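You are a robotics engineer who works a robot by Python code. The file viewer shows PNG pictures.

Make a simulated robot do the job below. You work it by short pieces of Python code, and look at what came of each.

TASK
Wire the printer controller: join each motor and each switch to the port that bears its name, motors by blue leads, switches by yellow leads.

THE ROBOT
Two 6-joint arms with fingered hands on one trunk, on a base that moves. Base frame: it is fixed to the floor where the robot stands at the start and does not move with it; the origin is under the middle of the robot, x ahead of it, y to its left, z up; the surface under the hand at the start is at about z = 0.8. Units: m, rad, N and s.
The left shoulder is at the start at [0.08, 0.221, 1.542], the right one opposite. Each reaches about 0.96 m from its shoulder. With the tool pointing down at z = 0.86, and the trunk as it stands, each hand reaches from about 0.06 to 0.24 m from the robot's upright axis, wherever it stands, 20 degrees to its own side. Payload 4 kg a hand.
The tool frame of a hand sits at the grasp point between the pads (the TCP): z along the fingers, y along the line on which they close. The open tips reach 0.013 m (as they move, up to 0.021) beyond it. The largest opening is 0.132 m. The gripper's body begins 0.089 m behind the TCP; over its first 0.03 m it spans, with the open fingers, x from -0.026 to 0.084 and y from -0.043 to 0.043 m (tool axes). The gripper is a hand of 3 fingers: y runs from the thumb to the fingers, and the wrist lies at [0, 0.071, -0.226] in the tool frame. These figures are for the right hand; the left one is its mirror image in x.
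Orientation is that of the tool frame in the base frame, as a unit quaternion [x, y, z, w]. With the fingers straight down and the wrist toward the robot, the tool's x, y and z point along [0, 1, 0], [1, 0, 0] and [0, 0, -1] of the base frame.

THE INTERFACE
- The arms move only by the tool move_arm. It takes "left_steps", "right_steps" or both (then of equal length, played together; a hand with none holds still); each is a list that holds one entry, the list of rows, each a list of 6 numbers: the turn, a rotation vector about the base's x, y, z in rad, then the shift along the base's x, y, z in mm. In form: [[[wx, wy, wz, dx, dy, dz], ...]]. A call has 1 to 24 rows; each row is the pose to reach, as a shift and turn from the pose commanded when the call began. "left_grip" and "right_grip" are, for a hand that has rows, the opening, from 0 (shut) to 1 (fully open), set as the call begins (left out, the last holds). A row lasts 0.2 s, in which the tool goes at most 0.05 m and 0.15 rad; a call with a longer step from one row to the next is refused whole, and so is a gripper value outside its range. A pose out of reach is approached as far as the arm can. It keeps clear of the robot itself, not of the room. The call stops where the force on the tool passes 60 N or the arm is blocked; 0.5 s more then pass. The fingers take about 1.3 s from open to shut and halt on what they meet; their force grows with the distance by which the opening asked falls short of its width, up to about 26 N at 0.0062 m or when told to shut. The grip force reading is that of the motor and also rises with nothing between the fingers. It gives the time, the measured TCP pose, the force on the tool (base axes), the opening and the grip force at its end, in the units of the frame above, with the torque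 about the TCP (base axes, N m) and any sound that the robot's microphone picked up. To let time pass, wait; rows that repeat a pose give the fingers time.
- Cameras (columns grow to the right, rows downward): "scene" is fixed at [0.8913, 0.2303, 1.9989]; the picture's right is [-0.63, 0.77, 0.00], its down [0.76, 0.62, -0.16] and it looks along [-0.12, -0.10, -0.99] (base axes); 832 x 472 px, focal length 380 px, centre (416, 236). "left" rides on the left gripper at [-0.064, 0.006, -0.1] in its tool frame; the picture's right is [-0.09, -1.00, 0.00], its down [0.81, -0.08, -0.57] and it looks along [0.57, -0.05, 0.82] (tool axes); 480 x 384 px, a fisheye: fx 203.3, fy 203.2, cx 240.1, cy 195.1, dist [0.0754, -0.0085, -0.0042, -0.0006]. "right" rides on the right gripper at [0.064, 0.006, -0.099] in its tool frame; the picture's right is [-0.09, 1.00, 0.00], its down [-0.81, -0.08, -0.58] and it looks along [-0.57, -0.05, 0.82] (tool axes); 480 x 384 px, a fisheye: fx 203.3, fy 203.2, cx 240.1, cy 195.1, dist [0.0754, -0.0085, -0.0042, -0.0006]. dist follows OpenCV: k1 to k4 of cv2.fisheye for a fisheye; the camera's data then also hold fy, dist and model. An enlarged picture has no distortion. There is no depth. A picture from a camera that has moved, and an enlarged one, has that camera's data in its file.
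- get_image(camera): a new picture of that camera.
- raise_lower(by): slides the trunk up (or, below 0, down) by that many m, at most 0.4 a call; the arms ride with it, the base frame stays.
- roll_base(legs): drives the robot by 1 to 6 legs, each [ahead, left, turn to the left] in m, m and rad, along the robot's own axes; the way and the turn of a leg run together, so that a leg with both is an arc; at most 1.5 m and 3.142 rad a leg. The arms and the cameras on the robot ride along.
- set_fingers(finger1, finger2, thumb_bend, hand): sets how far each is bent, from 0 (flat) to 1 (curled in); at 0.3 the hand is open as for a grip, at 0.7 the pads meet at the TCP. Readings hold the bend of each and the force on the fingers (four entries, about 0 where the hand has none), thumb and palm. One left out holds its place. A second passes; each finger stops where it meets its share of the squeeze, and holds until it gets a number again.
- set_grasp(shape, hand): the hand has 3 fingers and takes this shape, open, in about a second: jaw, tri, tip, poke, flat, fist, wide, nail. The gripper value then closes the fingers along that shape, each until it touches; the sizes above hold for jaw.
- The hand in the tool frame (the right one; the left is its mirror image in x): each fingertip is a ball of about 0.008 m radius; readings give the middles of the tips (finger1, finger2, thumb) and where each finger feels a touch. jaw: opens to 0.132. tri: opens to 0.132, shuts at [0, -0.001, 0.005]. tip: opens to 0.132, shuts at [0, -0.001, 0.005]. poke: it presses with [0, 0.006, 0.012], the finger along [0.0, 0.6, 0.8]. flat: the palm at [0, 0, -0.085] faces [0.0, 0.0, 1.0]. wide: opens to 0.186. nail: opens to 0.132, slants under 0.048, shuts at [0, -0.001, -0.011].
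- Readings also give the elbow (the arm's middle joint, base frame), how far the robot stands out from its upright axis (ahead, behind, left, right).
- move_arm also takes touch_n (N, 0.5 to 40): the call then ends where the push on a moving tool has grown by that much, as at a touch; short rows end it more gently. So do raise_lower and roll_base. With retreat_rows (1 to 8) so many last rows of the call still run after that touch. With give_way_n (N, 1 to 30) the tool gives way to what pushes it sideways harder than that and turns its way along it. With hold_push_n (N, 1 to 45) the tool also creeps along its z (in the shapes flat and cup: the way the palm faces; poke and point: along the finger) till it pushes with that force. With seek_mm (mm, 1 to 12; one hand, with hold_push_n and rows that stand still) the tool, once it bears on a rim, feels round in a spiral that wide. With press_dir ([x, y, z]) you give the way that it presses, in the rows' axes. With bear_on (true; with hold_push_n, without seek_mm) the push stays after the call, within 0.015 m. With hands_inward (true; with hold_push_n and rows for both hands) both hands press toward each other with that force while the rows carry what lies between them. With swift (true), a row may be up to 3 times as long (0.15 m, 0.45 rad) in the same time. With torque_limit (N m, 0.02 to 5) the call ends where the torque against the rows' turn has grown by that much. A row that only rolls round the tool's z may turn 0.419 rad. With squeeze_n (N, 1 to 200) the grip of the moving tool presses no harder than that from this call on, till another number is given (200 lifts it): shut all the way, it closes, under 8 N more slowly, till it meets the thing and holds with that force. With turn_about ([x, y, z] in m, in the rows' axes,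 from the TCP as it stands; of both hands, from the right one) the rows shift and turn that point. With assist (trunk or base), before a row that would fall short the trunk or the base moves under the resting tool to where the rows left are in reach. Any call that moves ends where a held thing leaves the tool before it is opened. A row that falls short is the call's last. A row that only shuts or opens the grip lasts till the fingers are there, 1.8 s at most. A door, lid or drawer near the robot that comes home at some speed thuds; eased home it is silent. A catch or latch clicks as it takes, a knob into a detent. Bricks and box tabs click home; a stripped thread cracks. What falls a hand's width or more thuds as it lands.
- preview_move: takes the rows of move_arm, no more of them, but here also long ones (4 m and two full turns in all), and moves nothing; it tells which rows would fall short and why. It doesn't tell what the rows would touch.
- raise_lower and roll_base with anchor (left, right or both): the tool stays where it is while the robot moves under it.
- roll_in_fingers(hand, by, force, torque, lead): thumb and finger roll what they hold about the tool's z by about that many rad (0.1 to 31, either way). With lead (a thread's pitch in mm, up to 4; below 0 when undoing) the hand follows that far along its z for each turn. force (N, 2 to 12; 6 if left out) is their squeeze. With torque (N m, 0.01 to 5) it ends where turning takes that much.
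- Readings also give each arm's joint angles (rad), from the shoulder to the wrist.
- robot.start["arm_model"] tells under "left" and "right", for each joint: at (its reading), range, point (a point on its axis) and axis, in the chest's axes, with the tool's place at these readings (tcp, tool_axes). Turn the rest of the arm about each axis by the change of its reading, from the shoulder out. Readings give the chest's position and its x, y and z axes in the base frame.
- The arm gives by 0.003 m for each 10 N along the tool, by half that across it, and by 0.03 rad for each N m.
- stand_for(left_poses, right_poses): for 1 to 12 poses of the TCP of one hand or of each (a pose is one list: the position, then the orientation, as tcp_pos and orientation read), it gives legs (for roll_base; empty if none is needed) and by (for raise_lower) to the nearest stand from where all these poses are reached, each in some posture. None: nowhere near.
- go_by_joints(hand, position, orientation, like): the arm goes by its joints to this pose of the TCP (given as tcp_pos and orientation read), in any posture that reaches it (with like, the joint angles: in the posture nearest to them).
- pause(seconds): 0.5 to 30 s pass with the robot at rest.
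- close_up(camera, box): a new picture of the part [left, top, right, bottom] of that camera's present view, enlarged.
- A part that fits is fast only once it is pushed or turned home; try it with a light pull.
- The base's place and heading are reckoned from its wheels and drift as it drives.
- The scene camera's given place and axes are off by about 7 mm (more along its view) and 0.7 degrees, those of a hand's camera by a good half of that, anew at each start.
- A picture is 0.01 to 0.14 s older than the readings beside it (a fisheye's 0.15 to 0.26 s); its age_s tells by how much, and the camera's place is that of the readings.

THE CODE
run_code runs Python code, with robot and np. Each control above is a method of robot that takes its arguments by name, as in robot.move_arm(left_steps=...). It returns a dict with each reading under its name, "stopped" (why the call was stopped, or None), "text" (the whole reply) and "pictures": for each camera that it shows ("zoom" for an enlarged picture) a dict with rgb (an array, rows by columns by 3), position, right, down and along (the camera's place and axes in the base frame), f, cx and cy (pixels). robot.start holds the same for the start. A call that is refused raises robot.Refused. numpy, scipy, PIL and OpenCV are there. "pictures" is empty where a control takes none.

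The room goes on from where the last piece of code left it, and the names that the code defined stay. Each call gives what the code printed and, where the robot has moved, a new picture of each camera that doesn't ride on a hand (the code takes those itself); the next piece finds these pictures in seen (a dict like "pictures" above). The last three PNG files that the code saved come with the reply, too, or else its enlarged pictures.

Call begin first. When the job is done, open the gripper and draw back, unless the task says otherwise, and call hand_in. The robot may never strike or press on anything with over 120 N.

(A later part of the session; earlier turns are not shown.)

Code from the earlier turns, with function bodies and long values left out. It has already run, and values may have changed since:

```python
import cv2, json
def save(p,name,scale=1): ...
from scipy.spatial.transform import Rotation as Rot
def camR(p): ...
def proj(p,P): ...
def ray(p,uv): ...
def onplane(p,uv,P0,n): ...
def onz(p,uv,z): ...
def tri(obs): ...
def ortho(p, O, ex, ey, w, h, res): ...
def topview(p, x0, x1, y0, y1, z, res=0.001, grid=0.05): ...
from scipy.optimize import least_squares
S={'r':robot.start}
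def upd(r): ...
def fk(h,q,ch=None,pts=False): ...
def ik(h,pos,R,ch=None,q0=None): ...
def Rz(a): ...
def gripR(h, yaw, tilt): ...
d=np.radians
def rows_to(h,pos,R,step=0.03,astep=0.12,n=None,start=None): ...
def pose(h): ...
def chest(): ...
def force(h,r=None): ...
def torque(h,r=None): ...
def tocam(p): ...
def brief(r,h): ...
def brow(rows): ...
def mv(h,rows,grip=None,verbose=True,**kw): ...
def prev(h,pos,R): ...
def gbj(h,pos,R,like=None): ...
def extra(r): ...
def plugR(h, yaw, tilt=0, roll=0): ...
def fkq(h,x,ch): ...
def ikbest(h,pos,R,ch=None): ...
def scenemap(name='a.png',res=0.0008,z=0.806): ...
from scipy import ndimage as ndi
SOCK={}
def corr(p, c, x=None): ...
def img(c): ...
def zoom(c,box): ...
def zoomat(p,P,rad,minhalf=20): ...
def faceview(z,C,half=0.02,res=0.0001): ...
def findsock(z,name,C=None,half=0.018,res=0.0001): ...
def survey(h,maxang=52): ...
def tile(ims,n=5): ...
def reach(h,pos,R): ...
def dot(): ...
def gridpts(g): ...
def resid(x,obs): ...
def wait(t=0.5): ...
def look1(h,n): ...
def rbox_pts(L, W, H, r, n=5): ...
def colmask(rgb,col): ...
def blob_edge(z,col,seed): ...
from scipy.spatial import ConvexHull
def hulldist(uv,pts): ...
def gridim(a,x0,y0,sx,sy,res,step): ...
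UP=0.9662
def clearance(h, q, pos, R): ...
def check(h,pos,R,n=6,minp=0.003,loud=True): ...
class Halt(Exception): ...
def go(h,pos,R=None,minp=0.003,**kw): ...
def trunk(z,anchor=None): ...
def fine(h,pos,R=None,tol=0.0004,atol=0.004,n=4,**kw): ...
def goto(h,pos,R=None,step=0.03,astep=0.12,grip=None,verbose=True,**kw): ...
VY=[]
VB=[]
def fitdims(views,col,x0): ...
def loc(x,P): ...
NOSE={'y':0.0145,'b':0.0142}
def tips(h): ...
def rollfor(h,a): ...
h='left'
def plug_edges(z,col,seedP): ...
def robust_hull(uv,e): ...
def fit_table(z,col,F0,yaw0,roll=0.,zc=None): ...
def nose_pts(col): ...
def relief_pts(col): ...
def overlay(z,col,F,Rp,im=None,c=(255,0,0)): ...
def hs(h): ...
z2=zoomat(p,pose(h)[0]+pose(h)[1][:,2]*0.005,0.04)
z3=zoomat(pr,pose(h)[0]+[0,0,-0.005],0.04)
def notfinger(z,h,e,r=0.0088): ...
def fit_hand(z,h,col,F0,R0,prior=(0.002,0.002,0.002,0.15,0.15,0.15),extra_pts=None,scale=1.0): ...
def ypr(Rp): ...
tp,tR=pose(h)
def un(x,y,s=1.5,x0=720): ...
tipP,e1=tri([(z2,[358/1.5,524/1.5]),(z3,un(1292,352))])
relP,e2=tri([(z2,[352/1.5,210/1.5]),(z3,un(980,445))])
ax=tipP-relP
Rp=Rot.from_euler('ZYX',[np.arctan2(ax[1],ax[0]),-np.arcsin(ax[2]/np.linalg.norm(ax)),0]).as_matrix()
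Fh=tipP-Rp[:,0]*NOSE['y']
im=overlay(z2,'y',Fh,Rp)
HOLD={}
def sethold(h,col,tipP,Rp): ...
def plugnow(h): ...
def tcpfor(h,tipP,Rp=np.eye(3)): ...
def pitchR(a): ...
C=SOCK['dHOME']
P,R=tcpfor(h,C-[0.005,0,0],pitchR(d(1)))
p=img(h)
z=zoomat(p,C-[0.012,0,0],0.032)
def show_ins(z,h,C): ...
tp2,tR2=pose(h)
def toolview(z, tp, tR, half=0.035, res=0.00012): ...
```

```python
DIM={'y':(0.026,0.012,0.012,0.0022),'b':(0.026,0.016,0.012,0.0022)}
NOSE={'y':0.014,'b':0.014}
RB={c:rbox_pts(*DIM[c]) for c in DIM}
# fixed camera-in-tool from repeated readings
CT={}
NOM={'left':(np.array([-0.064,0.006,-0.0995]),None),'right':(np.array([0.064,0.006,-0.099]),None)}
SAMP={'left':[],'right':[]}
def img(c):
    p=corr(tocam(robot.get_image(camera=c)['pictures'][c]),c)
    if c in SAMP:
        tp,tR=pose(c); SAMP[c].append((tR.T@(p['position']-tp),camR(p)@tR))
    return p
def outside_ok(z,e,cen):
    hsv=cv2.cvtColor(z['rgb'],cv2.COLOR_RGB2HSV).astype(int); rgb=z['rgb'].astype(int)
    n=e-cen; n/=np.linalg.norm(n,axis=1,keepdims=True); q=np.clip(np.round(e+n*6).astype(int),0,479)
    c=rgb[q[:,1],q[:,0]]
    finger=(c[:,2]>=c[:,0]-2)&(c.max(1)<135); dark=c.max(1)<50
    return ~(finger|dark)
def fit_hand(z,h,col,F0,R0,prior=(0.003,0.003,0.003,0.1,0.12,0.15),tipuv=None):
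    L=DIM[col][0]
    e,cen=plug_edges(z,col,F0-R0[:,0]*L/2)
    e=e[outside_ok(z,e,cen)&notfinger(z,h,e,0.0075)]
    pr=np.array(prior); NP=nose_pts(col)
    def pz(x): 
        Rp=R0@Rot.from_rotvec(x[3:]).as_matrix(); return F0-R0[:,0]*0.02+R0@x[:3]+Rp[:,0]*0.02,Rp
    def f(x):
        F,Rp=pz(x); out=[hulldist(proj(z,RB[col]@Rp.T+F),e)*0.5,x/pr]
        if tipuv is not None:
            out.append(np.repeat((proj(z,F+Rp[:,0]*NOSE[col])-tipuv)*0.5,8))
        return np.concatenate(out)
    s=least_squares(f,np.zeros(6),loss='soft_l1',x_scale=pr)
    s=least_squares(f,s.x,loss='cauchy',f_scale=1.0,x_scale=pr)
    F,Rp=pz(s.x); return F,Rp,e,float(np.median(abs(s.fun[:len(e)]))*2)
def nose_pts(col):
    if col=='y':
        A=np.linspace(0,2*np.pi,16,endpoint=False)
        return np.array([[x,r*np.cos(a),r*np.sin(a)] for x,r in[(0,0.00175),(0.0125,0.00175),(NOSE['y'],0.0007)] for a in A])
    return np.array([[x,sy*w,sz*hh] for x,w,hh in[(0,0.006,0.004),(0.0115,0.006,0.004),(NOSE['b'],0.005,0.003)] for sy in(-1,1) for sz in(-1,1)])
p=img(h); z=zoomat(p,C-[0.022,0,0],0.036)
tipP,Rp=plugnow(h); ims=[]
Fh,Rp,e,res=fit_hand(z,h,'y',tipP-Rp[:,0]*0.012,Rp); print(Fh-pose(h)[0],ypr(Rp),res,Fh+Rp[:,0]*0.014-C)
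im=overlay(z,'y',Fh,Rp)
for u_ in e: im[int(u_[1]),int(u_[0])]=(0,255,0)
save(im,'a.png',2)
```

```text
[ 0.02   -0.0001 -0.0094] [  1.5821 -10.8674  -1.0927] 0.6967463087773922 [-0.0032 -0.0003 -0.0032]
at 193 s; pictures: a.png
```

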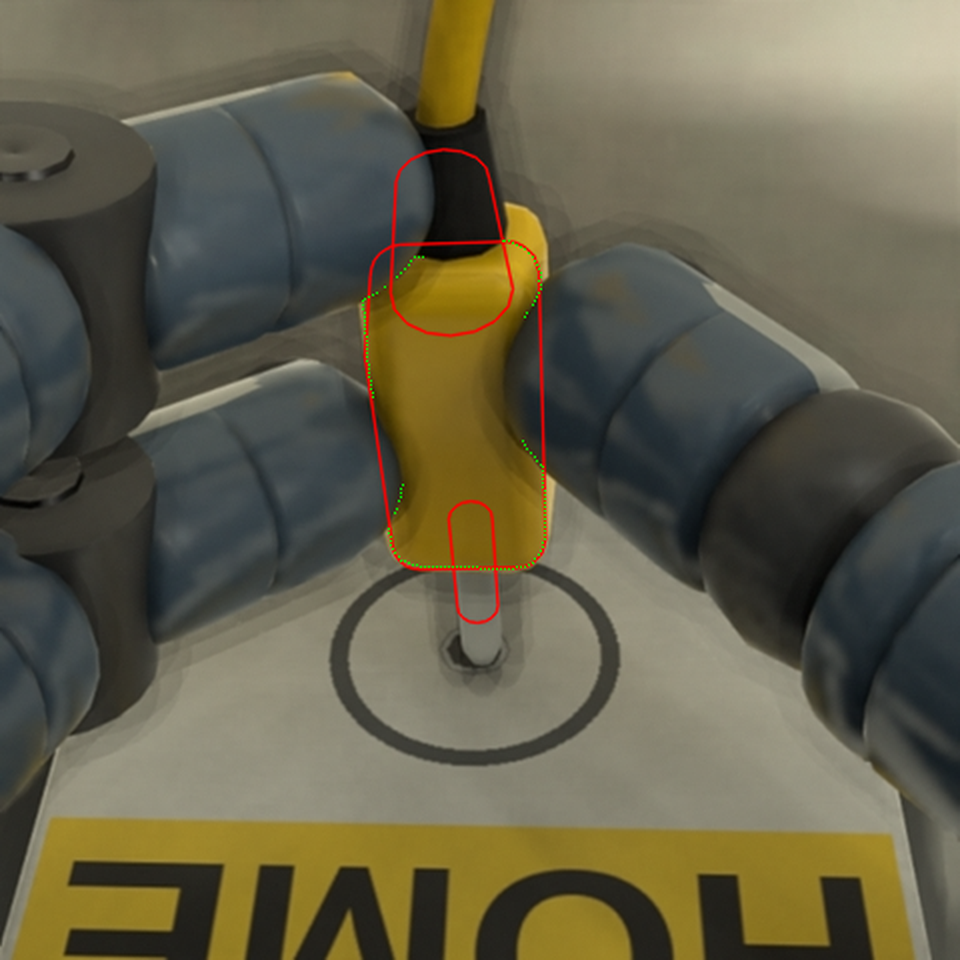

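```python
def relief_pts(col):
    A=np.linspace(0,2*np.pi,16,endpoint=False);L=DIM[col][0]
    return np.array([[x,r*np.cos(a),r*np.sin(a)] for x,r in[(-L,0.0041),(-L-0.0096,0.0029)] for a in A])
def hull_samples(uv,step=3):
    H=ConvexHull(uv); V=uv[H.vertices]; W=np.roll(V,-1,0); Ls=np.linalg.norm(W-V,axis=1); cum=np.r_[0,np.cumsum(Ls)]
    s=np.arange(0,cum[-1],step); k=np.searchsorted(cum,s,side='right')-1
    t=(W-V)[k]/Ls[k,None]; return V[k]+t*(s-cum[k])[:,None],np.c_[t[:,1],-t[:,0]],H.equations
def samp(im,P): return ndi.map_coordinates(im,[P[...,1],P[...,0]],order=1,mode='nearest')
def cfit(z,h,col,F0,R0,prior=(0.003,0.003,0.003,0.1,0.12,0.15),radii=(30,20,12,8,5,5),nose=True,tipuv=None,fixed=None):
    rgb=cv2.GaussianBlur(z['rgb'].astype(np.float32),(0,0),0.8); r_,g_,b_=rgb[...,0],rgb[...,1],rgb[...,2]
    mb=cv2.GaussianBlur(colmask(z['rgb'],col).astype(np.float32),(0,0),1.0)
    mx=rgb.max(2); dark=(mx<62)&(b_<r_+5)&(mx-rgb.min(2)<14); md=cv2.GaussianBlur(dark.astype(np.float32),(0,0),1.0)
    fing=((b_>=r_+3)&(mx<150)&(mb<0.3)).astype(np.float32)
    gray=rgb.mean(2); pr=np.array(prior); parts=[RB[col],relief_pts(col),nose_pts(col)]
    def pz(x): 
        Rp=R0@Rot.from_rotvec(x[3:]).as_matrix(); return F0-R0[:,0]*0.016+R0@x[:3]+Rp[:,0]*0.016,Rp
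    x=np.zeros(6); Hh,Ww=mb.shape
    for it,k in enumerate(radii):
        F,Rp=pz(x); HS=[hull_samples(proj(z,P@Rp.T+F)) for P in parts]; E=[]
        t=np.arange(-k,k+0.01,0.5)
        for j,(P,N,_) in enumerate(HS):
            Q=P[:,None,:]+t[None,:,None]*N[:,None,:]
            if j<2:
                pf=samp([mb,md][j],Q); cr=(pf[:,:-1]>=0.5)&(pf[:,1:]<0.5)
                cost=np.where(cr,abs(t[:-1]+0.25)[None],1e9); i=cost.argmin(1); ok=cost.min(1)<1e8
                e=P+(t[i]+0.25)[:,None]*N
                for o in(4,7): ok&=samp(fing,e+o*N)<0.3
                if j==0: ok&=samp(md,e+4*N)<0.3
                else:
                    rear=proj(z,F+Rp[:,0]*(-DIM[col][0]-0.0096)); sc=z['f']/((F-z['position'])@z['along'])
                    ok&=~((samp(mb,e+4*N)>0.3)&(np.linalg.norm(e-rear,axis=1)<0.0045*sc))
            else:
                if not nose or k>8: E.append(np.zeros((0,2))); continue
                pf=np.stack([samp(c,Q) for c in(r_,g_,b_)],-1); gr=np.linalg.norm(pf[:,2:]-pf[:,:-2],axis=2)
                sc_=gr*np.exp(-0.5*(t[1:-1]/(k*0.7))**2); i=sc_.argmax(1); e=P+t[1:-1][i][:,None]*N
                Eq=HS[0][2]; ok=((P@Eq[:,:2].T+Eq[:,2]).max(1)>k+1)&(gr[np.arange(len(i)),i]>4)
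                for o in(0,4): ok&=samp(fing,e+o*N)<0.3
            ok&=(e[:,0]>2)&(e[:,1]>2)&(e[:,0]<Ww-3)&(e[:,1]<Hh-3)
            if h is not None: ok&=notfinger(z,h,e,0.007)
            E.append(e[ok])
        def f(x):
            F,Rp=pz(x); out=[(hulldist(proj(z,P@Rp.T+F),e)-0.5)*w for P,e,w in zip(parts,E,(0.5,0.4,0.5)) if len(e)]
            if tipuv is not None: out.append(np.repeat((proj(z,F+Rp[:,0]*NOSE[col])-tipuv)*0.5,12))
            return np.concatenate(out+[np.repeat(x/pr*0.5,4)])
        s=least_squares(f,x,loss='cauchy',f_scale=max(0.8,k/8),x_scale=pr,max_nfev=25); x=s.x
    F,Rp=pz(x); n=sum(len(e) for e in E)
    return F,Rp,np.vstack(E),float(np.median(abs(s.fun[:n]))*2)
def drawfit(z,col,F,Rp,e=None,scale=2):
    zz=dict(z); zz['rgb']=cv2.resize(z['rgb'],None,fx=scale,fy=scale,interpolation=cv2.INTER_CUBIC)
    zz['f']=z['f']*scale; zz['cx']=(z['cx']+0.5)*scale-0.5; zz['cy']=(z['cy']+0.5)*scale-0.5
    im=overlay(zz,col,F,Rp)
    if e is not None:
        for u_ in (e+0.5)*scale: cv2.circle(im,(int(u_[0]),int(u_[1])),1,(0,255,0),-1)
    return im
tipP,Rp0=plugnow(h)
Fh,Rp,e,res=cfit(z,h,'y',tipP-Rp0[:,0]*0.012,Rp0); print(Fh-pose(h)[0],ypr(Rp),res,Fh+Rp[:,0]*0.014-C)
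save(drawfit(z,'y',Fh,Rp,e),'a.png')
```

```text
[ 0.0185  0.0002 -0.0062] [3.0591 7.2739 4.4147] 0.49776134380449477 [-0.0045  0.0005  0.0045]
at 193 s; pictures: a.png
```

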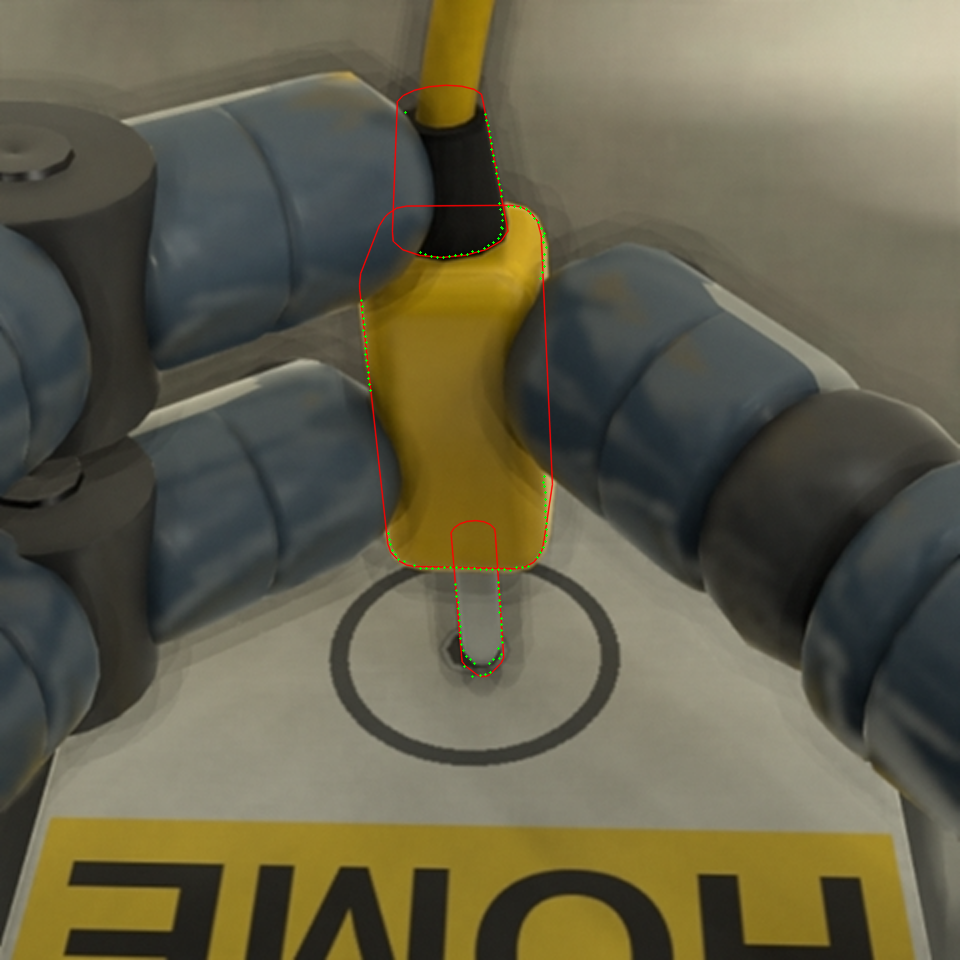

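```python
ims=[]
for V,col,F0,yw in [(VY,'y',[0.8738,0.0979,0.8075],-1.0485),(VB,'b',[0.7016,0.2231,0.8075],-2.0543)]:
    for zz in V:
        F_,Rp_,e_,res=cfit(zz,None,col,np.array(F0),Rz(yw),radii=(16,10,8,5,5)); print(col,F_,ypr(Rp_),res)
        ims.append(drawfit(zz,col,F_,Rp_,e_,1))
save(tile(ims,3),'a.png')
```

```text
y [0.8721 0.1003 0.8103] [-60.5935   3.1208  -0.2844] 0.41578074053037994
y [0.8702 0.0984 0.8114] [-61.8301   2.1003   3.5759] 0.6745824600290291
y [0.8715 0.0982 0.8077] [-63.3734   3.0989   3.093 ] 0.792795011645751
b [0.7022 0.2331 0.8252] [-117.1182  -14.3783   -0.5563] 0.5661862157059403
b [0.701  0.2228 0.8065] [-115.6512   -5.1142    3.2451] 0.49336833327174645
b [0.703  0.2233 0.8063] [-112.5652   -5.2326   -0.1538] 0.5408676683052818
at 193 s; pictures: a.png
```

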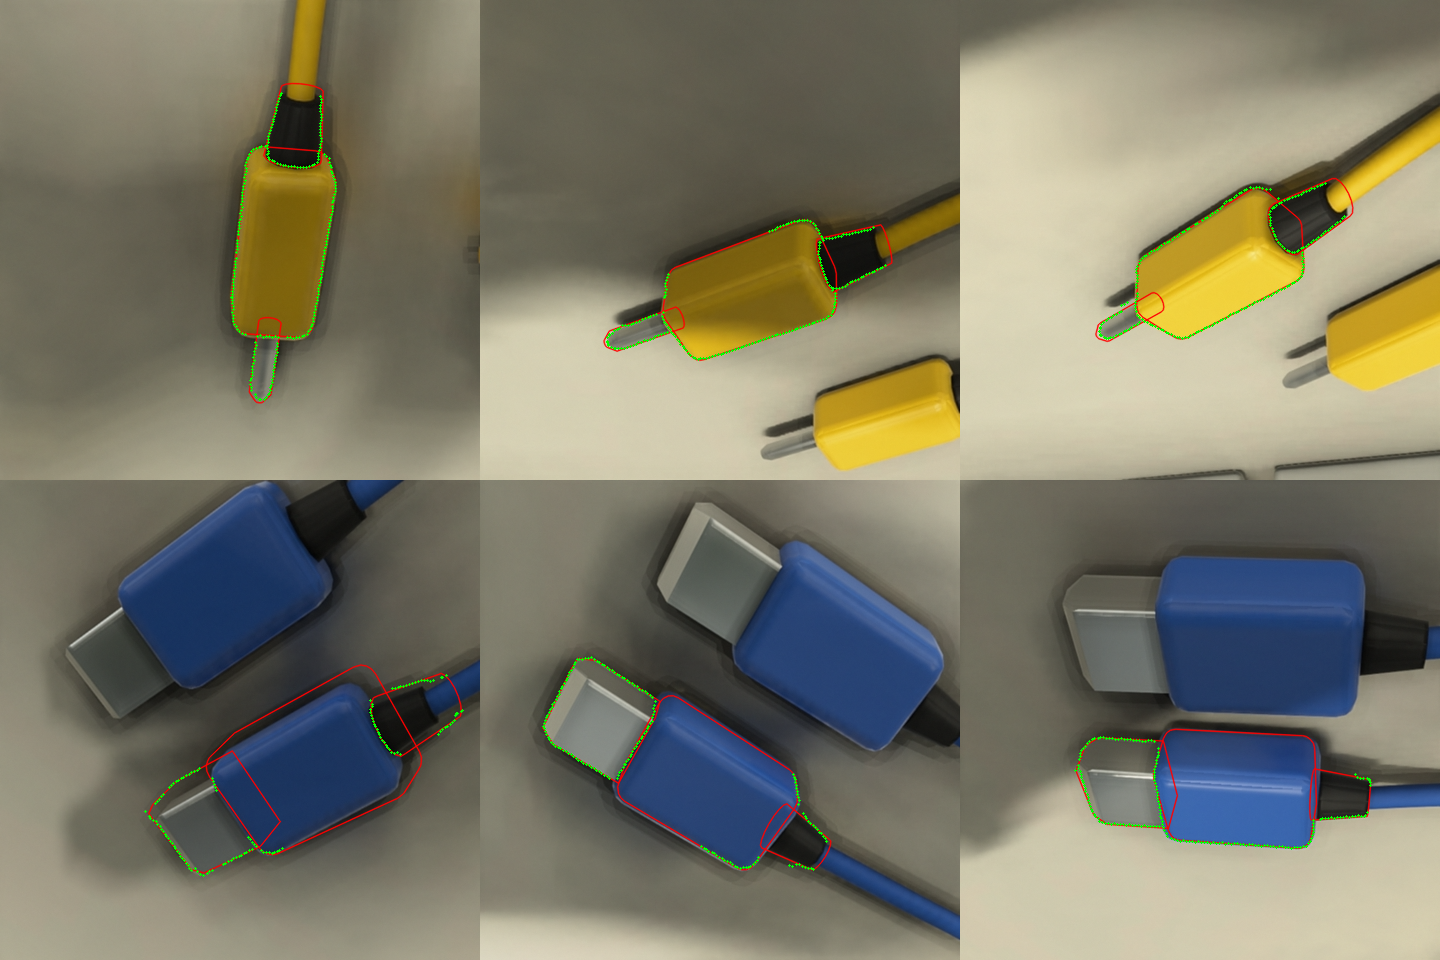

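```python
PM={'y':dict(L=0.0268,W=0.0124,H=0.0123,r=0.0022,N=0.0140,nr=0.0018,tp=0.0017,RL=0.009,r1=0.0042,r2=0.003),
    'b':dict(L=0.0268,W=0.0165,H=0.012,r=0.0022,N=0.0140,nw=0.006,nh=0.004,tp=0.0025,RL=0.009,r1=0.0042,r2=0.003)}
AA=np.linspace(0,2*np.pi,16,endpoint=False)
def nose_pts(col,m=None):
    m=m or PM[col]
    if col=='y': return np.array([[x,r*np.cos(a),r*np.sin(a)] for x,r in[(0,m['nr']),(m['N']-m['tp'],m['nr']),(m['N'],0.0005)] for a in AA])
    return np.array([[x,sy*w,sz*hh] for x,w,hh in[(0,m['nw'],m['nh']),(m['N']-m['tp'],m['nw'],m['nh']),(m['N'],m['nw']-0.001,m['nh']-0.001)] for sy in(-1,1) for sz in(-1,1)])
def relief_pts(col,m=None):
    m=m or PM[col]
    return np.array([[x,r*np.cos(a),r*np.sin(a)] for x,r in[(-m['L'],m['r1']),(-m['L']-m['RL'],m['r2'])] for a in AA])
def setpm():
    for c,m in PM.items(): DIM[c]=(m['L'],m['W'],m['H'],m['r']); NOSE[c]=m['N']; RB[c]=rbox_pts(*DIM[c])
setpm()
def masks(z,col):
    rgb=cv2.GaussianBlur(z['rgb'].astype(np.float32),(0,0),0.8); r_,g_,b_=rgb[...,0],rgb[...,1],rgb[...,2]
    mb=cv2.GaussianBlur(colmask(z['rgb'],col).astype(np.float32),(0,0),1.0)
    mx=rgb.max(2); return rgb,mb,mx
def cfit(z,h,col,F0,R0,prior=(0.003,0.003,0.003,0.1,0.12,0.15),radii=(30,20,12,8,5,5),nose=True,tipuv=None,full=False):
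    rgb,mb,mx=masks(z,col); r_,g_,b_=rgb[...,0],rgb[...,1],rgb[...,2]
    # darkness threshold from the boot itself
    uv=proj(z,F0+R0[:,0]*(-DIM[col][0]-0.004)); sc=z['f']/((F0-z['position'])@z['along']); k=int(0.007*sc)
    i0,j0=int(np.clip(uv[0],k,479-k)),int(np.clip(uv[1],k,479-k)); lo=np.percentile(mx[j0-k:j0+k,i0-k:i0+k],8)
    dark=(mx<min(62,lo*1.35+10))&(mx-rgb.min(2)<14); md=cv2.GaussianBlur(dark.astype(np.float32),(0,0),1.0)
    fing=((b_>=r_+3)&(mx<150)&(mb<0.3)&(md<0.5)).astype(np.float32)
    if h is None: fing*=0
    elif col=='b': fing=cv2.morphologyEx(fing,cv2.MORPH_OPEN,np.ones((7,7)))
    pr=np.array(prior); parts=[RB[col],relief_pts(col),nose_pts(col)]
    def pz(x): 
        Rp=R0@Rot.from_rotvec(x[3:]).as_matrix(); return F0-R0[:,0]*0.016+R0@x[:3]+Rp[:,0]*0.016,Rp
    x=np.zeros(6); Hh,Ww=mb.shape
    for it,k in enumerate(radii):
        F,Rp=pz(x); HS=[hull_samples(proj(z,P@Rp.T+F)) for P in parts]; E=[]
        t=np.arange(-k,k+0.01,0.5)
        for j,(P,N,_) in enumerate(HS):
            Q=P[:,None,:]+t[None,:,None]*N[:,None,:]
            if j<2:
                pf=samp([mb,md][j],Q); cr=(pf[:,:-1]>=0.5)&(pf[:,1:]<0.5)
                cost=np.where(cr,abs(t[:-1]+0.25)[None],1e9); i=cost.argmin(1); ok=cost.min(1)<1e8
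                e=P+(t[i]+0.25)[:,None]*N
                for o in(4,7): ok&=samp(fing,e+o*N)<0.3
                if j==0:
                    Eq=HS[1][2]; ok&=(P@Eq[:,:2].T+Eq[:,2]).max(1)>2+k/3
                else:
                    rear=proj(z,F+Rp[:,0]*(-DIM[col][0]-PM[col]['RL']))
                    ok&=~((samp(mb,e+4*N)>0.3)&(np.linalg.norm(e-rear,axis=1)<0.0045*sc))
                    if k>20: ok&=False
            else:
                if not nose or k>8: E.append(np.zeros((0,2))); continue
                pf=np.stack([samp(c,Q) for c in(r_,g_,b_)],-1); gr=np.linalg.norm(pf[:,2:]-pf[:,:-2],axis=2)
                sc_=gr*np.exp(-0.5*(t[1:-1]/(k*0.7))**2); i=sc_.argmax(1); e=P+t[1:-1][i][:,None]*N
                Eq=HS[0][2]; ok=((P@Eq[:,:2].T+Eq[:,2]).max(1)>k+1)&(gr[np.arange(len(i)),i]>3)
                for o in(0,4): ok&=samp(fing,e+o*N)<0.3
            ok&=(e[:,0]>2)&(e[:,1]>2)&(e[:,0]<Ww-3)&(e[:,1]<Hh-3)
            if h is not None: ok&=notfinger(z,h,e,0.007)
            E.append(e[ok])
        def f(x):
            F,Rp=pz(x); out=[(hulldist(proj(z,P@Rp.T+F),e)-0.5)*w for P,e,w in zip(parts,E,(0.5,0.3,0.5)) if len(e)]
            if tipuv is not None: out.append(np.repeat((proj(z,F+Rp[:,0]*NOSE[col])-tipuv)*0.5,12))
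            return np.concatenate(out+[np.repeat(x/pr*0.5,4)])
        s=least_squares(f,x,loss='cauchy',f_scale=max(0.8,k/8),x_scale=pr,max_nfev=25); x=s.x
    F,Rp=pz(x); n=sum(len(e) for e in E)
    return F,Rp,(E if full else np.vstack(E)),float(np.median(abs(s.fun[:n]))*2)
ims=[]
for V,col,F0,yw in [(VY,'y',[0.8742,0.0979,0.8063],-1.0485),(VB,'b',[0.7016,0.2231,0.8069],-2.0543)]:
  for rep in range(2):
    Es=[cfit(zz,None,col,np.array(F0),Rz(yw),radii=(16,10,8,5,5),full=True)[2] for zz in V]
    keys=list(PM[col]); m0=np.array([PM[col][k] for k in keys])
    def f(x):
        m=dict(zip(keys,x[13:])); parts=[rbox_pts(m['L'],m['W'],m['H'],m['r']),relief_pts(col,m),nose_pts(col,m)]; out=[]
        for k,(zz,E) in enumerate(zip(V,Es)):
            out+=[hulldist(proj(zz,P@Rz(x[3]).T+x[:3]+x[4+3*k:7+3*k]),e)-0.5 for P,e in zip(parts,E) if len(e)]
        return np.concatenate(out+[np.repeat(x[4:13]/0.0005*0.5,6),np.repeat((x[13:]-m0)/0.001,2)])
    s=least_squares(f,np.r_[F0,yw,np.zeros(9),m0],loss='cauchy',x_scale=[1e-3]*3+[0.05]+[1e-3]*(9+len(keys)),max_nfev=30)
    PM[col]=dict(zip(keys,s.x[13:])); setpm()
  print(col,s.x[:4],{k:round(v*1000,2) for k,v in PM[col].items()})
  for zz in V:
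        F_,Rp_,e_,res=cfit(zz,None,col,np.array(F0),Rz(yw),radii=(16,10,8,5,5)); print(col,F_,ypr(Rp_),res)
        ims.append(drawfit(zz,col,F_,Rp_,e_,1))
Fh,Rp,e,res=cfit(z,h,'y',tipP-Rp0[:,0]*0.012,Rp0); print('in hand',Fh-pose(h)[0],ypr(Rp),res,Fh+Rp[:,0]*NOSE['y']-C)
save(tile([ims[0],ims[3],drawfit(z,'y',Fh,Rp,e,1)],3),'a.png')
```

```text
y [ 0.874   0.0978  0.8061 -1.0496] {'L': np.float64(27.73), 'W': np.float64(12.5), 'H': np.float64(12.8), 'r': np.float64(2.91), 'N': np.float64(14.07), 'nr': np.float64(1.71), 'tp': np.float64(1.64), 'RL': np.float64(8.44), 'r1': np.float64(3.8), 'r2': np.float64(2.85)}
y [0.874  0.0982 0.8056] [-60.107   -0.5351   0.315 ] 0.2225279927679651
y [0.8742 0.0978 0.8074] [-60.0352  -0.1059  -0.9908] 0.24182804488964393
y [0.8744 0.0972 0.8058] [-60.4981   0.5145   1.8125] 0.26516083014479364
b [ 0.7018  0.2224  0.8064 -2.0559] {'L': np.float64(27.88), 'W': np.float64(16.65), 'H': np.float64(12.81), 'r': np.float64(3.35), 'N': np.float64(12.57), 'nw': np.float64(5.89), 'nh': np.float64(3.81), 'tp': np.float64(1.87), 'RL': np.float64(8.66), 'r1': np.float64(3.96), 'r2': np.float64(2.84)}
b [0.7017 0.2229 0.8055] [-117.7668   -0.3305    0.476 ] 0.2695713403610278
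b [0.6998 0.2218 0.808 ] [-117.8866    0.7833   -0.2314] 0.27644745797816483
b [0.7028 0.2222 0.8059] [-117.5582   -0.3137    2.6123] 0.26675589925864074
in hand [ 0.0215  0.0001 -0.0094] [2.7291 3.8201 3.4754] 0.31357819792533803 [-0.0014  0.0002  0.0003]
at 193 s; pictures: a.png
```

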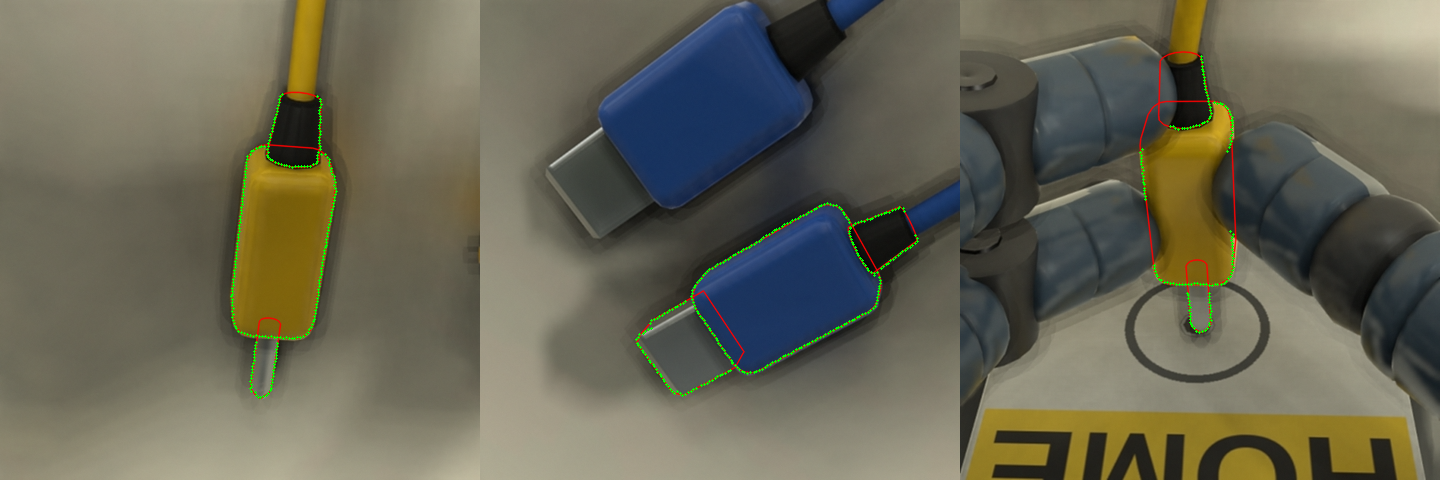

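```python
RING={'d':0.0123,'p':0.0131}
def findring(z,name,C=None):
    C=np.array(SOCK[name] if C is None else C); kind=name[0]; r0=RING[kind]
    g=cv2.GaussianBlur(z['rgb'].astype(np.float32).mean(2),(0,0),0.8)
    rgbf=z['rgb'].astype(np.float32)
    A=np.linspace(0,2*np.pi,120,endpoint=False); D=np.c_[0*A,np.cos(A),np.sin(A)]
    def score(c,t):
        def at(dr): return samp(g,proj(z,c+D[:,None,:]*(t[None,:,None]+dr)))
        if kind=='d':
            m=at(0); return (np.minimum(at(-0.0016),at(0.0016))-m)/(m+40), None
        return (at(-0.0005)-at(0.0005))/(at(-0.0005)+40), None
    best=None
    for dv in np.arange(-0.007,0.0071,0.0007):
        for dz in np.arange(-0.007,0.0071,0.0007):
            c=C+[0,dv,dz]; s_=np.clip(score(c,np.array([r0]))[0],0,0.5).sum()
            if best is None or s_>best[0]: best=(s_,c)
    c=best[1]; r=r0
    for k in (0.0015,0.0009):
        t=r+np.arange(-k,k,0.00005); sc,_=score(c,t); mx=sc.max(1)
        w=np.clip(sc-0.6*mx[:,None],0,None); rr=(w*t).sum(1)/np.maximum(w.sum(1),1e-9)
        ok=mx>max(0.2,0.55*np.percentile(mx,75)); P=(c+D*rr[:,None])[ok]
        uv=proj(z,P); P=P[(uv.min(1)>6)&(uv.max(1)<473)]
        s=least_squares(lambda x:(np.hypot(P[:,1]-x[0],P[:,2]-x[1])-x[2])*1e4,[c[1],c[2],r],loss='cauchy',x_scale=1e-3)
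        c=np.array([C[0],s.x[0],s.x[1]]); r=s.x[2]
    return c,r,len(P),float(np.median(abs(s.fun)))/10
print(findring(z,'dHOME'),C)
pr_=img('right')
for n in ['dPROBE','pHOME','pAUGER','dELBOW','pLIMIT']:
    zz=zoomat(pr_,SOCK[n],0.028); b=findsock(zz,n)[0]
    try: print(n,findring(zz,n),b)
    except Exception as ex: print(n,ex)
dot()
```

```text
(array([0.9661, 0.137 , 0.8235]), np.float64(0.011833216814721171), 102, 0.01222643675111764) [0.9661 0.1376 0.8253]
dPROBE (array([ 0.9661, -0.0157,  0.8243]), np.float64(0.011822933247116224), 120, 0.01123782574323235) (array([ 0.9661, -0.0154,  0.8241]), np.float64(0.0049), np.float64(0.0047))
pHOME (array([ 0.9662, -0.0153,  0.9759]), np.float64(0.013067095044171593), 120, 0.06372529978731101) (array([ 0.9662, -0.015 ,  0.9761]), np.float64(0.0048000000000000004), np.float64(0.0046))
pAUGER (array([0.9662, 0.0626, 0.9758]), np.float64(0.013091091854722292), 120, 0.0575426614625946) (array([0.9662, 0.0632, 0.976 ]), np.float64(0.013300000000000001), np.float64(0.009300000000000001))
dELBOW (array([0.9661, 0.0622, 0.8242]), np.float64(0.011825350996647868), 120, 0.010423600185543481) (array([0.9661, 0.0626, 0.824 ]), np.float64(0.0135), np.float64(0.0095))
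pLIMIT (array([ 0.9662, -0.0928,  0.9726]), np.float64(0.014971179264946467), 14, 0.07169843029538898) None
at 193 s; pictures: dot.png
```

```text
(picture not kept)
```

```python
RING={'d':0.01183,'p':0.01308}
def measure(h,name,radii=(20,12,8,5,5),show=None,tipuv=None):
    col=HOLD[h]['col']; tipP,Rp0=plugnow(h); p=img(h)
    z=zoomat(p,tipP-Rp0[:,0]*0.017,0.037)
    F,Rp,e,res=cfit(z,h,col,tipP-Rp0[:,0]*NOSE[col],Rp0,prior=(0.002,0.002,0.002,0.08,0.08,0.1),radii=radii,tipuv=tipuv)
    tipP=F+Rp[:,0]*NOSE[col]; sethold(h,col,tipP,Rp); c=None
    im=drawfit(z,col,F,Rp,e,1)
    s='plug: front-tcp %s ypr %s res %.2f n %d'%(((F-pose(h)[0])*1000).round(1),ypr(Rp).round(1),res,len(e))
    if name:
        c,r,n,rs=findring(z,name)
        # ring size corrects the distance
        k=RING[name[0]]/r; c2=z['position']+(c-z['position'])*k
        s+=' | ring r %.2f n %d rs %.2f off %s | tip-sock %s (ring dist corr %.1f)'%(r*1000,n,rs,((c-SOCK[name])*1000).round(1),((tipP-c)*1000).round(1),(c2[0]-c[0])*1000)
        uv=proj(z,c+np.c_[0*AA,np.cos(AA),np.sin(AA)]*r)
        for u_ in uv: cv2.circle(im,(int(round(u_[0])),int(round(u_[1]))),2,(255,0,255),-1)
    print(s); return tipP,Rp,c,im,z
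def nudge(h,dp,rv=(0,0,0),about=None,n=None,**kw):
    dp=np.array(dp,float); rv=np.array(rv,float)
    if about is not None:
        a=np.array(about)-pose(h)[0]; dp=dp+a-Rot.from_rotvec(rv).apply(a)
    n=n or max(1,int(np.ceil(max(np.linalg.norm(dp)/0.004,np.linalg.norm(rv)/0.04))))
    kw.setdefault('verbose',False)
    return mv(h,[np.r_[rv*k/n,dp*1000*k/n] for k in range(1,n+1)],**kw)
def align(h,tipP,Rp,c,gap,pitch=0.,roll=None):
    y,pt,rl=np.radians(ypr(Rp)); rl_t=rl if roll is None else roll
    Rt=Rot.from_euler('ZYX',[0,-pitch,rl_t]).as_matrix()
    return nudge(h,c-[gap,0,0]-tipP,Rot.from_matrix(Rt@Rp.T).as_rotvec(),about=tipP)
sethold(h,'y',Fh+Rp[:,0]*NOSE['y'],Rp)
tipP,Rp,c,im,z=measure(h,'dHOME')
align(h,tipP,Rp,c,0.003,d(2)); wait(0.6)
tipP,Rp,c,im2,z=measure(h,'dHOME')
save(np.hstack([im,im2]),'a.png',1.3)
```

```text
plug: front-tcp [21.8  0.1 -9.7] ypr [2.9 4.1 3.1] res 0.43 n 151 | ring r 11.83 n 102 rs 0.01 off [ 0.  -0.6 -1.8] | tip-sock [-1.2  0.8  2. ] (ring dist corr -0.0)
plug: front-tcp [ 21.9  -1.7 -10. ] ypr [0.3 2.3 3.7] res 0.30 n 153 | ring r 11.73 n 114 rs 0.02 off [ 0.  -0.9  0.2] | tip-sock [-2.5  0.6 -1.5] (ring dist corr 0.9)
at 195 s; pictures: scene, a.png
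```

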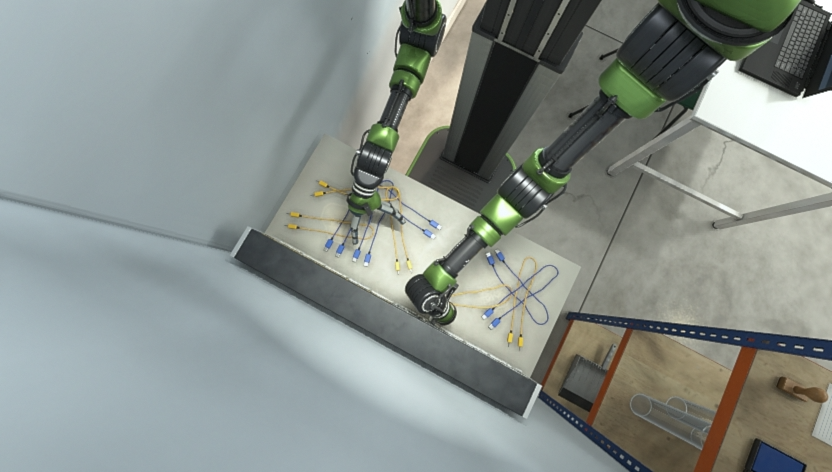

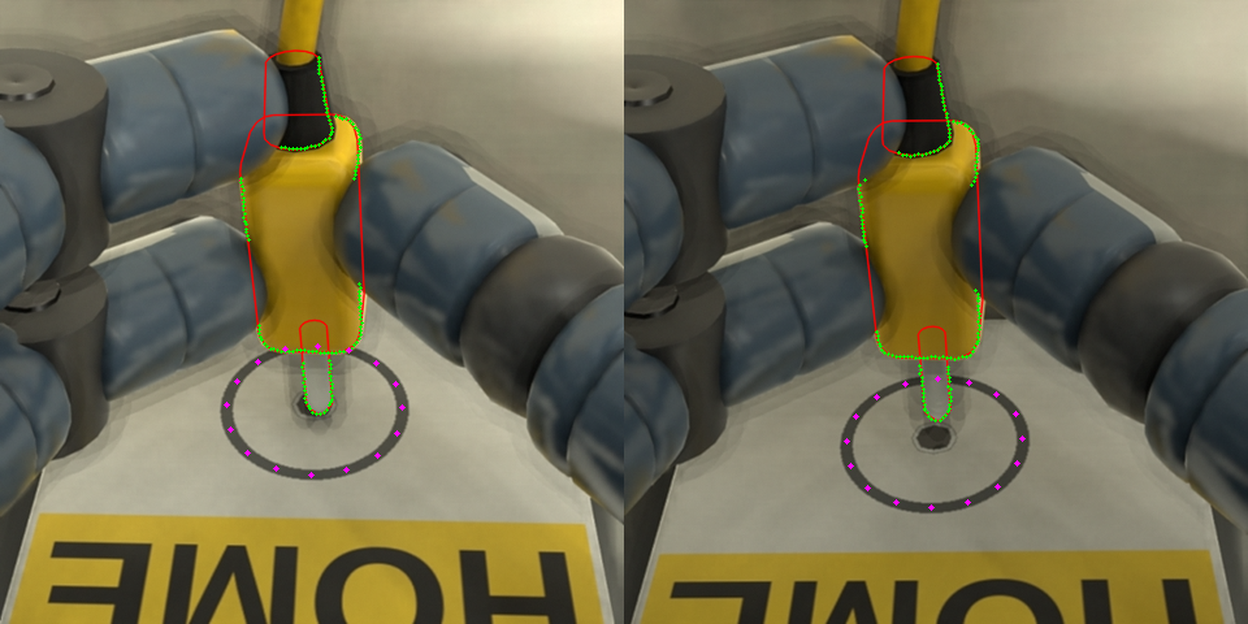

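```python
def measure(h,name,radii=(20,12,8,5,5),tipuv=None,quiet=False):
    col=HOLD[h]['col']; tipP,Rp0=plugnow(h); p=img(h)
    z=zoomat(p,tipP-Rp0[:,0]*0.017,0.037)
    F,Rp,e,res=cfit(z,h,col,tipP-Rp0[:,0]*NOSE[col],Rp0,prior=(0.002,0.002,0.002,0.08,0.08,0.1),radii=radii,tipuv=tipuv)
    tipP=F+Rp[:,0]*NOSE[col]; sethold(h,col,tipP,Rp); c=None
    im=drawfit(z,col,F,Rp,e,1)
    s='front-tcp %s ypr %s res %.2f n %d'%(((F-pose(h)[0])*1000).round(1),ypr(Rp).round(1),res,len(e))
    if name:
        c,r,n,rs=findring(z,name)
        uv=proj(z,c+np.c_[0*AA,np.cos(AA),np.sin(AA)]*r)
        for u_ in uv: cv2.circle(im,(int(round(u_[0])),int(round(u_[1]))),2,(255,0,255),-1)
        k=RING[name[0]]/r
        if n>60 and abs(k-1)<0.03: c=z['position']+(c-z['position'])*k
        s+=' | ring r %.2f n %d off %s | tip-sock %s'%(r*1000,n,((c-SOCK[name])*1000).round(1),((tipP-c)*1000).round(1))
    if not quiet: print(s)
    return tipP,Rp,c,im,z
def meanF(h):
    r=wait(0.5); return force(h,r)
nudge(h,[0,-0.0006,0.0006]); wait(0.5)
tipP,Rp,c,im,z=measure(h,'dHOME')
r=mv(h,[[0,0,0,0.8*k,0,0] for k in range(1,13)],touch_n=4); print(meanF(h))
tipP,Rp,c,im2,z=measure(h,'dHOME')
save(np.hstack([im,im2]),'a.png',1.3)
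```

```text
front-tcp [ 21.9  -1.7 -10.2] ypr [0.3 2.4 4. ] res 0.29 n 152 | ring r 11.75 n 114 off [ 0.7 -1.  -0.7] | tip-sock [-3.2  0.7 -0.7]
left pos [0.9349 0.1395 0.8349] F [-0.3 -0.  -0.7] T [ 0.03 -0.01 -0.06] w 0.0095 g 22.0 stop=stopped in row 12 (left hand): the force on the tool changed by as much as was asked; the commanded pose now lies on the row's line, as far along as the tool got ["stopped in row 12 (left hand): the force on the tool changed by as much as was asked; the commanded pose now lies on the row's line, as far along as the tool got"]
[-0.3732  0.1752 -0.4   ]
front-tcp [ 21.4  -2.7 -10.9] ypr [-0.6  0.6  4.8] res 0.44 n 141 | ring r 11.86 n 96 off [-0.3 -0.8 -1. ] | tip-sock [ 4.6 -0.1 -0.2]
at 199 s; pictures: scene, a.png
```

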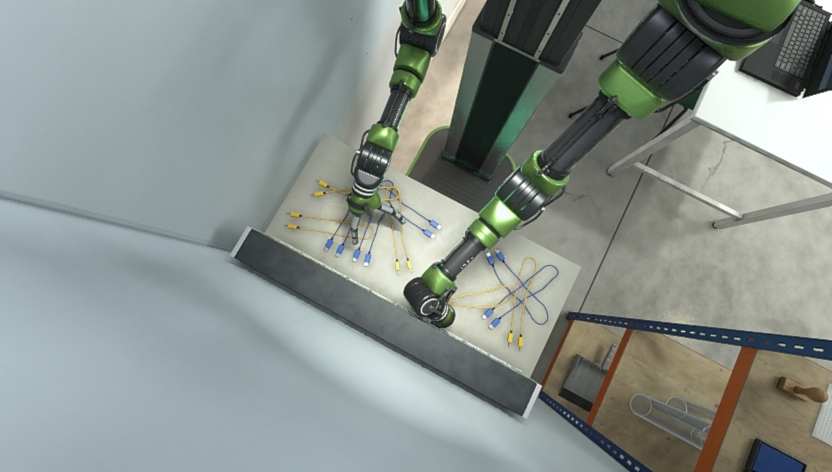

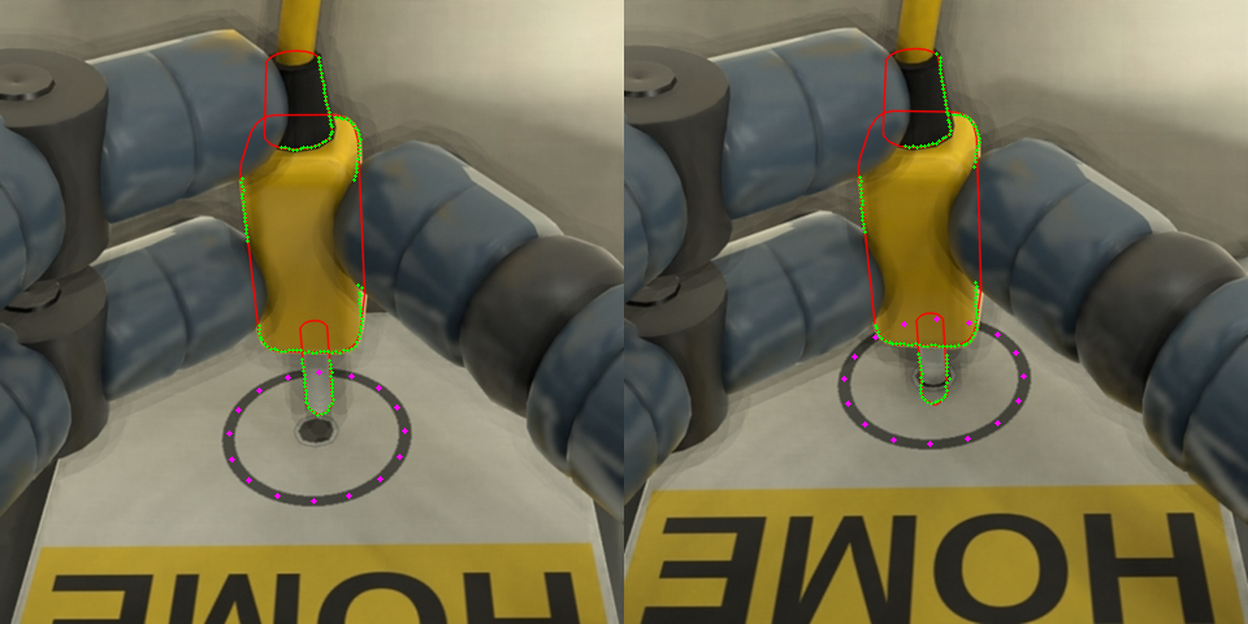

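```python
def clr(h):
    p,R=pose(h); return np.round(clearance(h,np.array(S['r'][h+'_joint angles']),p,R),4)
print(clr(h))
for k in range(5):
    r=mv(h,[[0,0,0,0.8*j,0,0] for j in range(1,4)],touch_n=15,verbose=False)
    F_=meanF(h); print(pose(h)[0],F_.round(1),clr(h)[0],S['r'][h+'_finger forces'])
    tipP,Rp,c,im2,z=measure(h,'dHOME')
    if r['stopped'] or F_[0]<-14 or (tipP-c)[0]>0.0135: break
save(np.hstack([im2,z['rgb']]),'a.png',1.3)
```

```text
[0.0069 0.0219 0.3498]
[0.9349 0.1394 0.8329] [-3.5 -0.   0.2] 0.0067 [11.0, 11.3, 0.1, 0.1, 20.3, 0.0]
front-tcp [23.2 -2.  -9. ] ypr [0.3 1.7 5.2] res 0.46 n 139 | ring r 11.63 n 96 off [ 1.7 -0.  -1.1] | tip-sock [ 4.3 -0.1  0.1]
[0.938  0.1396 0.8339] [-4.9  0.5 -0.5] 0.0036 [11.2, 11.5, 0.0, 0.1, 20.1, 0.0]
front-tcp [ 21.9  -2.8 -10.2] ypr [0.3 2.3 5.9] res 0.28 n 125 | ring r 11.76 n 94 off [ 0.6 -0.6 -1.1] | tip-sock [ 7.3 -0.1 -0. ]
[0.9394 0.1385 0.8335] [-6.9 -0.4 -0.4] 0.0018 [12.3, 11.4, 0.0, 0.1, 20.1, 0.0]
front-tcp [22.3 -1.  -9.7] ypr [0.3 1.8 5.5] res 0.33 n 127 | ring r 11.61 n 79 off [ 1.8  0.  -1.4] | tip-sock [ 7.9 -0.1  0.2]
[0.939  0.138  0.8326] [-10.1   0.5   1.8] 0.002 [13.1, 11.1, 0.1, 0.0, 20.7, 0.0]
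front-tcp [22.8 -0.4 -8.6] ypr [0.7 3.  6. ] res 0.44 n 127 | ring r 11.72 n 77 off [ 0.8  0.2 -0.8] | tip-sock [ 8.9 -0.1  0.1]
[0.9405 0.1382 0.8337] [-12.   -1.    1.4] 0.0005 [14.6, 11.4, 0.0, 0.0, 20.3, 0.0]
front-tcp [ 23.2  -1.3 -10. ] ypr [1.1 4.1 7.9] res 0.54 n 123 | ring r 11.68 n 66 off [ 1.2 -0.7 -0.6] | tip-sock [10.5  0.3 -0.1]
at 207 s; pictures: scene, a.png
```

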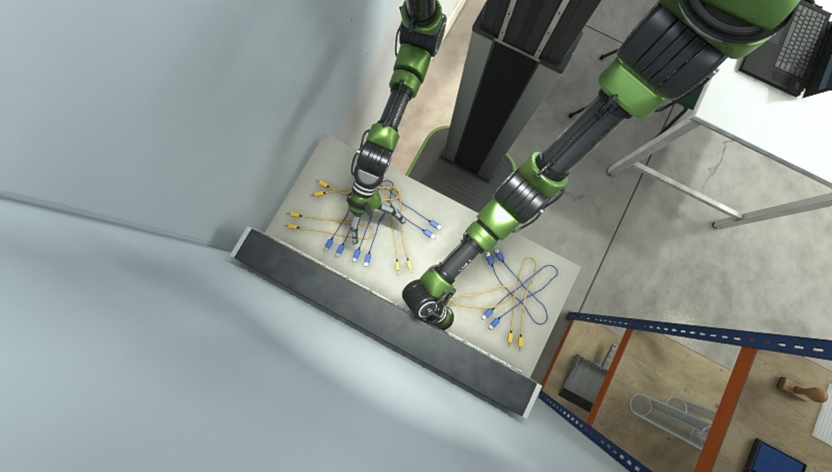

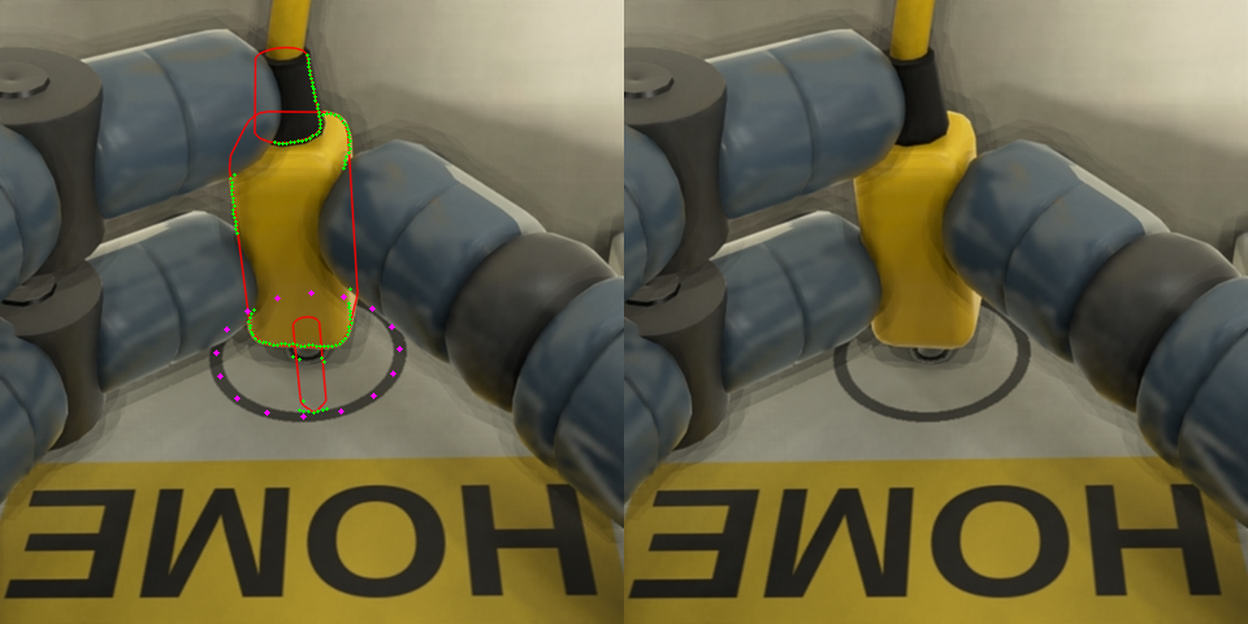

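```python
def measure(h,name,radii=(20,12,8,5,5),tipuv=None,quiet=False,nose=None):
    col=HOLD[h]['col']; tipP,Rp0=plugnow(h); p=img(h)
    if nose is None: nose=tipP[0]<UP+0.001
    z=zoomat(p,tipP-Rp0[:,0]*0.017,0.037)
    F,Rp,e,res=cfit(z,h,col,tipP-Rp0[:,0]*NOSE[col],Rp0,prior=(0.002,0.002,0.002,0.08,0.08,0.1),radii=radii,tipuv=tipuv,nose=nose)
    tipP=F+Rp[:,0]*NOSE[col]; sethold(h,col,tipP,Rp); c=None
    im=drawfit(z,col,F,Rp,e,1)
    s='front-tcp %s ypr %s res %.2f n %d'%(((F-pose(h)[0])*1000).round(1),ypr(Rp).round(1),res,len(e))
    if name:
        c,r,n,rs=findring(z,name)
        uv=proj(z,c+np.c_[0*AA,np.cos(AA),np.sin(AA)]*r)
        for u_ in uv: cv2.circle(im,(int(round(u_[0])),int(round(u_[1]))),2,(255,0,255),-1)
        k=RING[name[0]]/r
        if n>60 and abs(k-1)<0.03: c=z['position']+(c-z['position'])*k
        s+=' | ring r %.2f n %d off %s | tip-sock %s'%(r*1000,n,((c-SOCK[name])*1000).round(1),((tipP-c)*1000).round(1))
    if not quiet: print(s)
    return tipP,Rp,c,im,z
for k in range(4):
    r=mv(h,[[0,-0.8*j/200,0,0.8*j,0,0] for j in range(1,4)],touch_n=15,verbose=False)
    F_=meanF(h); print(pose(h)[0],F_.round(1),clr(h)[0],S['r'][h+'_finger forces'])
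    tipP,Rp,c,im2,z=measure(h,'dHOME')
    if r['stopped'] or F_[0]<-22 or (tipP-c)[0]>0.0137: break
save(np.hstack([im2,z['rgb']]),'a.png',1.3)
```

```text
['the left wrist leant on something, up to 8 N']
[0.9431 0.1394 0.8336] [-9.2 -1.3  1.2] -0.0009 [14.3, 11.4, 0.1, 0.1, 19.7, 0.1]
front-tcp [ 21.9  -1.8 -11.7] ypr [0.2 2.3 6.8] res 0.28 n 111 | ring r 11.79 n 56 off [ 0.   0.1 -2.3] | tip-sock [12.9 -0.  -0.6]
['the left wrist leant on something, up to 10 N', 'heard: snap']
[0.9449 0.1397 0.8346] [-14.2   1.2   3.1] -0.0017 [17.0, 11.0, 0.0, 0.0, 20.9, 0.1]
front-tcp [ 20.4  -2.2 -10.7] ypr [0.3 2.9 7.8] res 0.26 n 106 | ring r 12.04 n 50 off [ 0.  -0.2 -1.9] | tip-sock [13.2  0.1  1.1]
[0.9452 0.1399 0.8346] [-20.2  -1.1   5.3] -0.0016 [19.6, 11.6, 0.1, 0.1, 20.8, 0.1]
front-tcp [ 21.3  -2.6 -12.1] ypr [0. 2. 7.] res 0.26 n 105 | ring r 11.79 n 49 off [ 0.  -0.2 -1.8] | tip-sock [14.4 -0.1 -0.5]
at 213 s; pictures: scene, a.png
```

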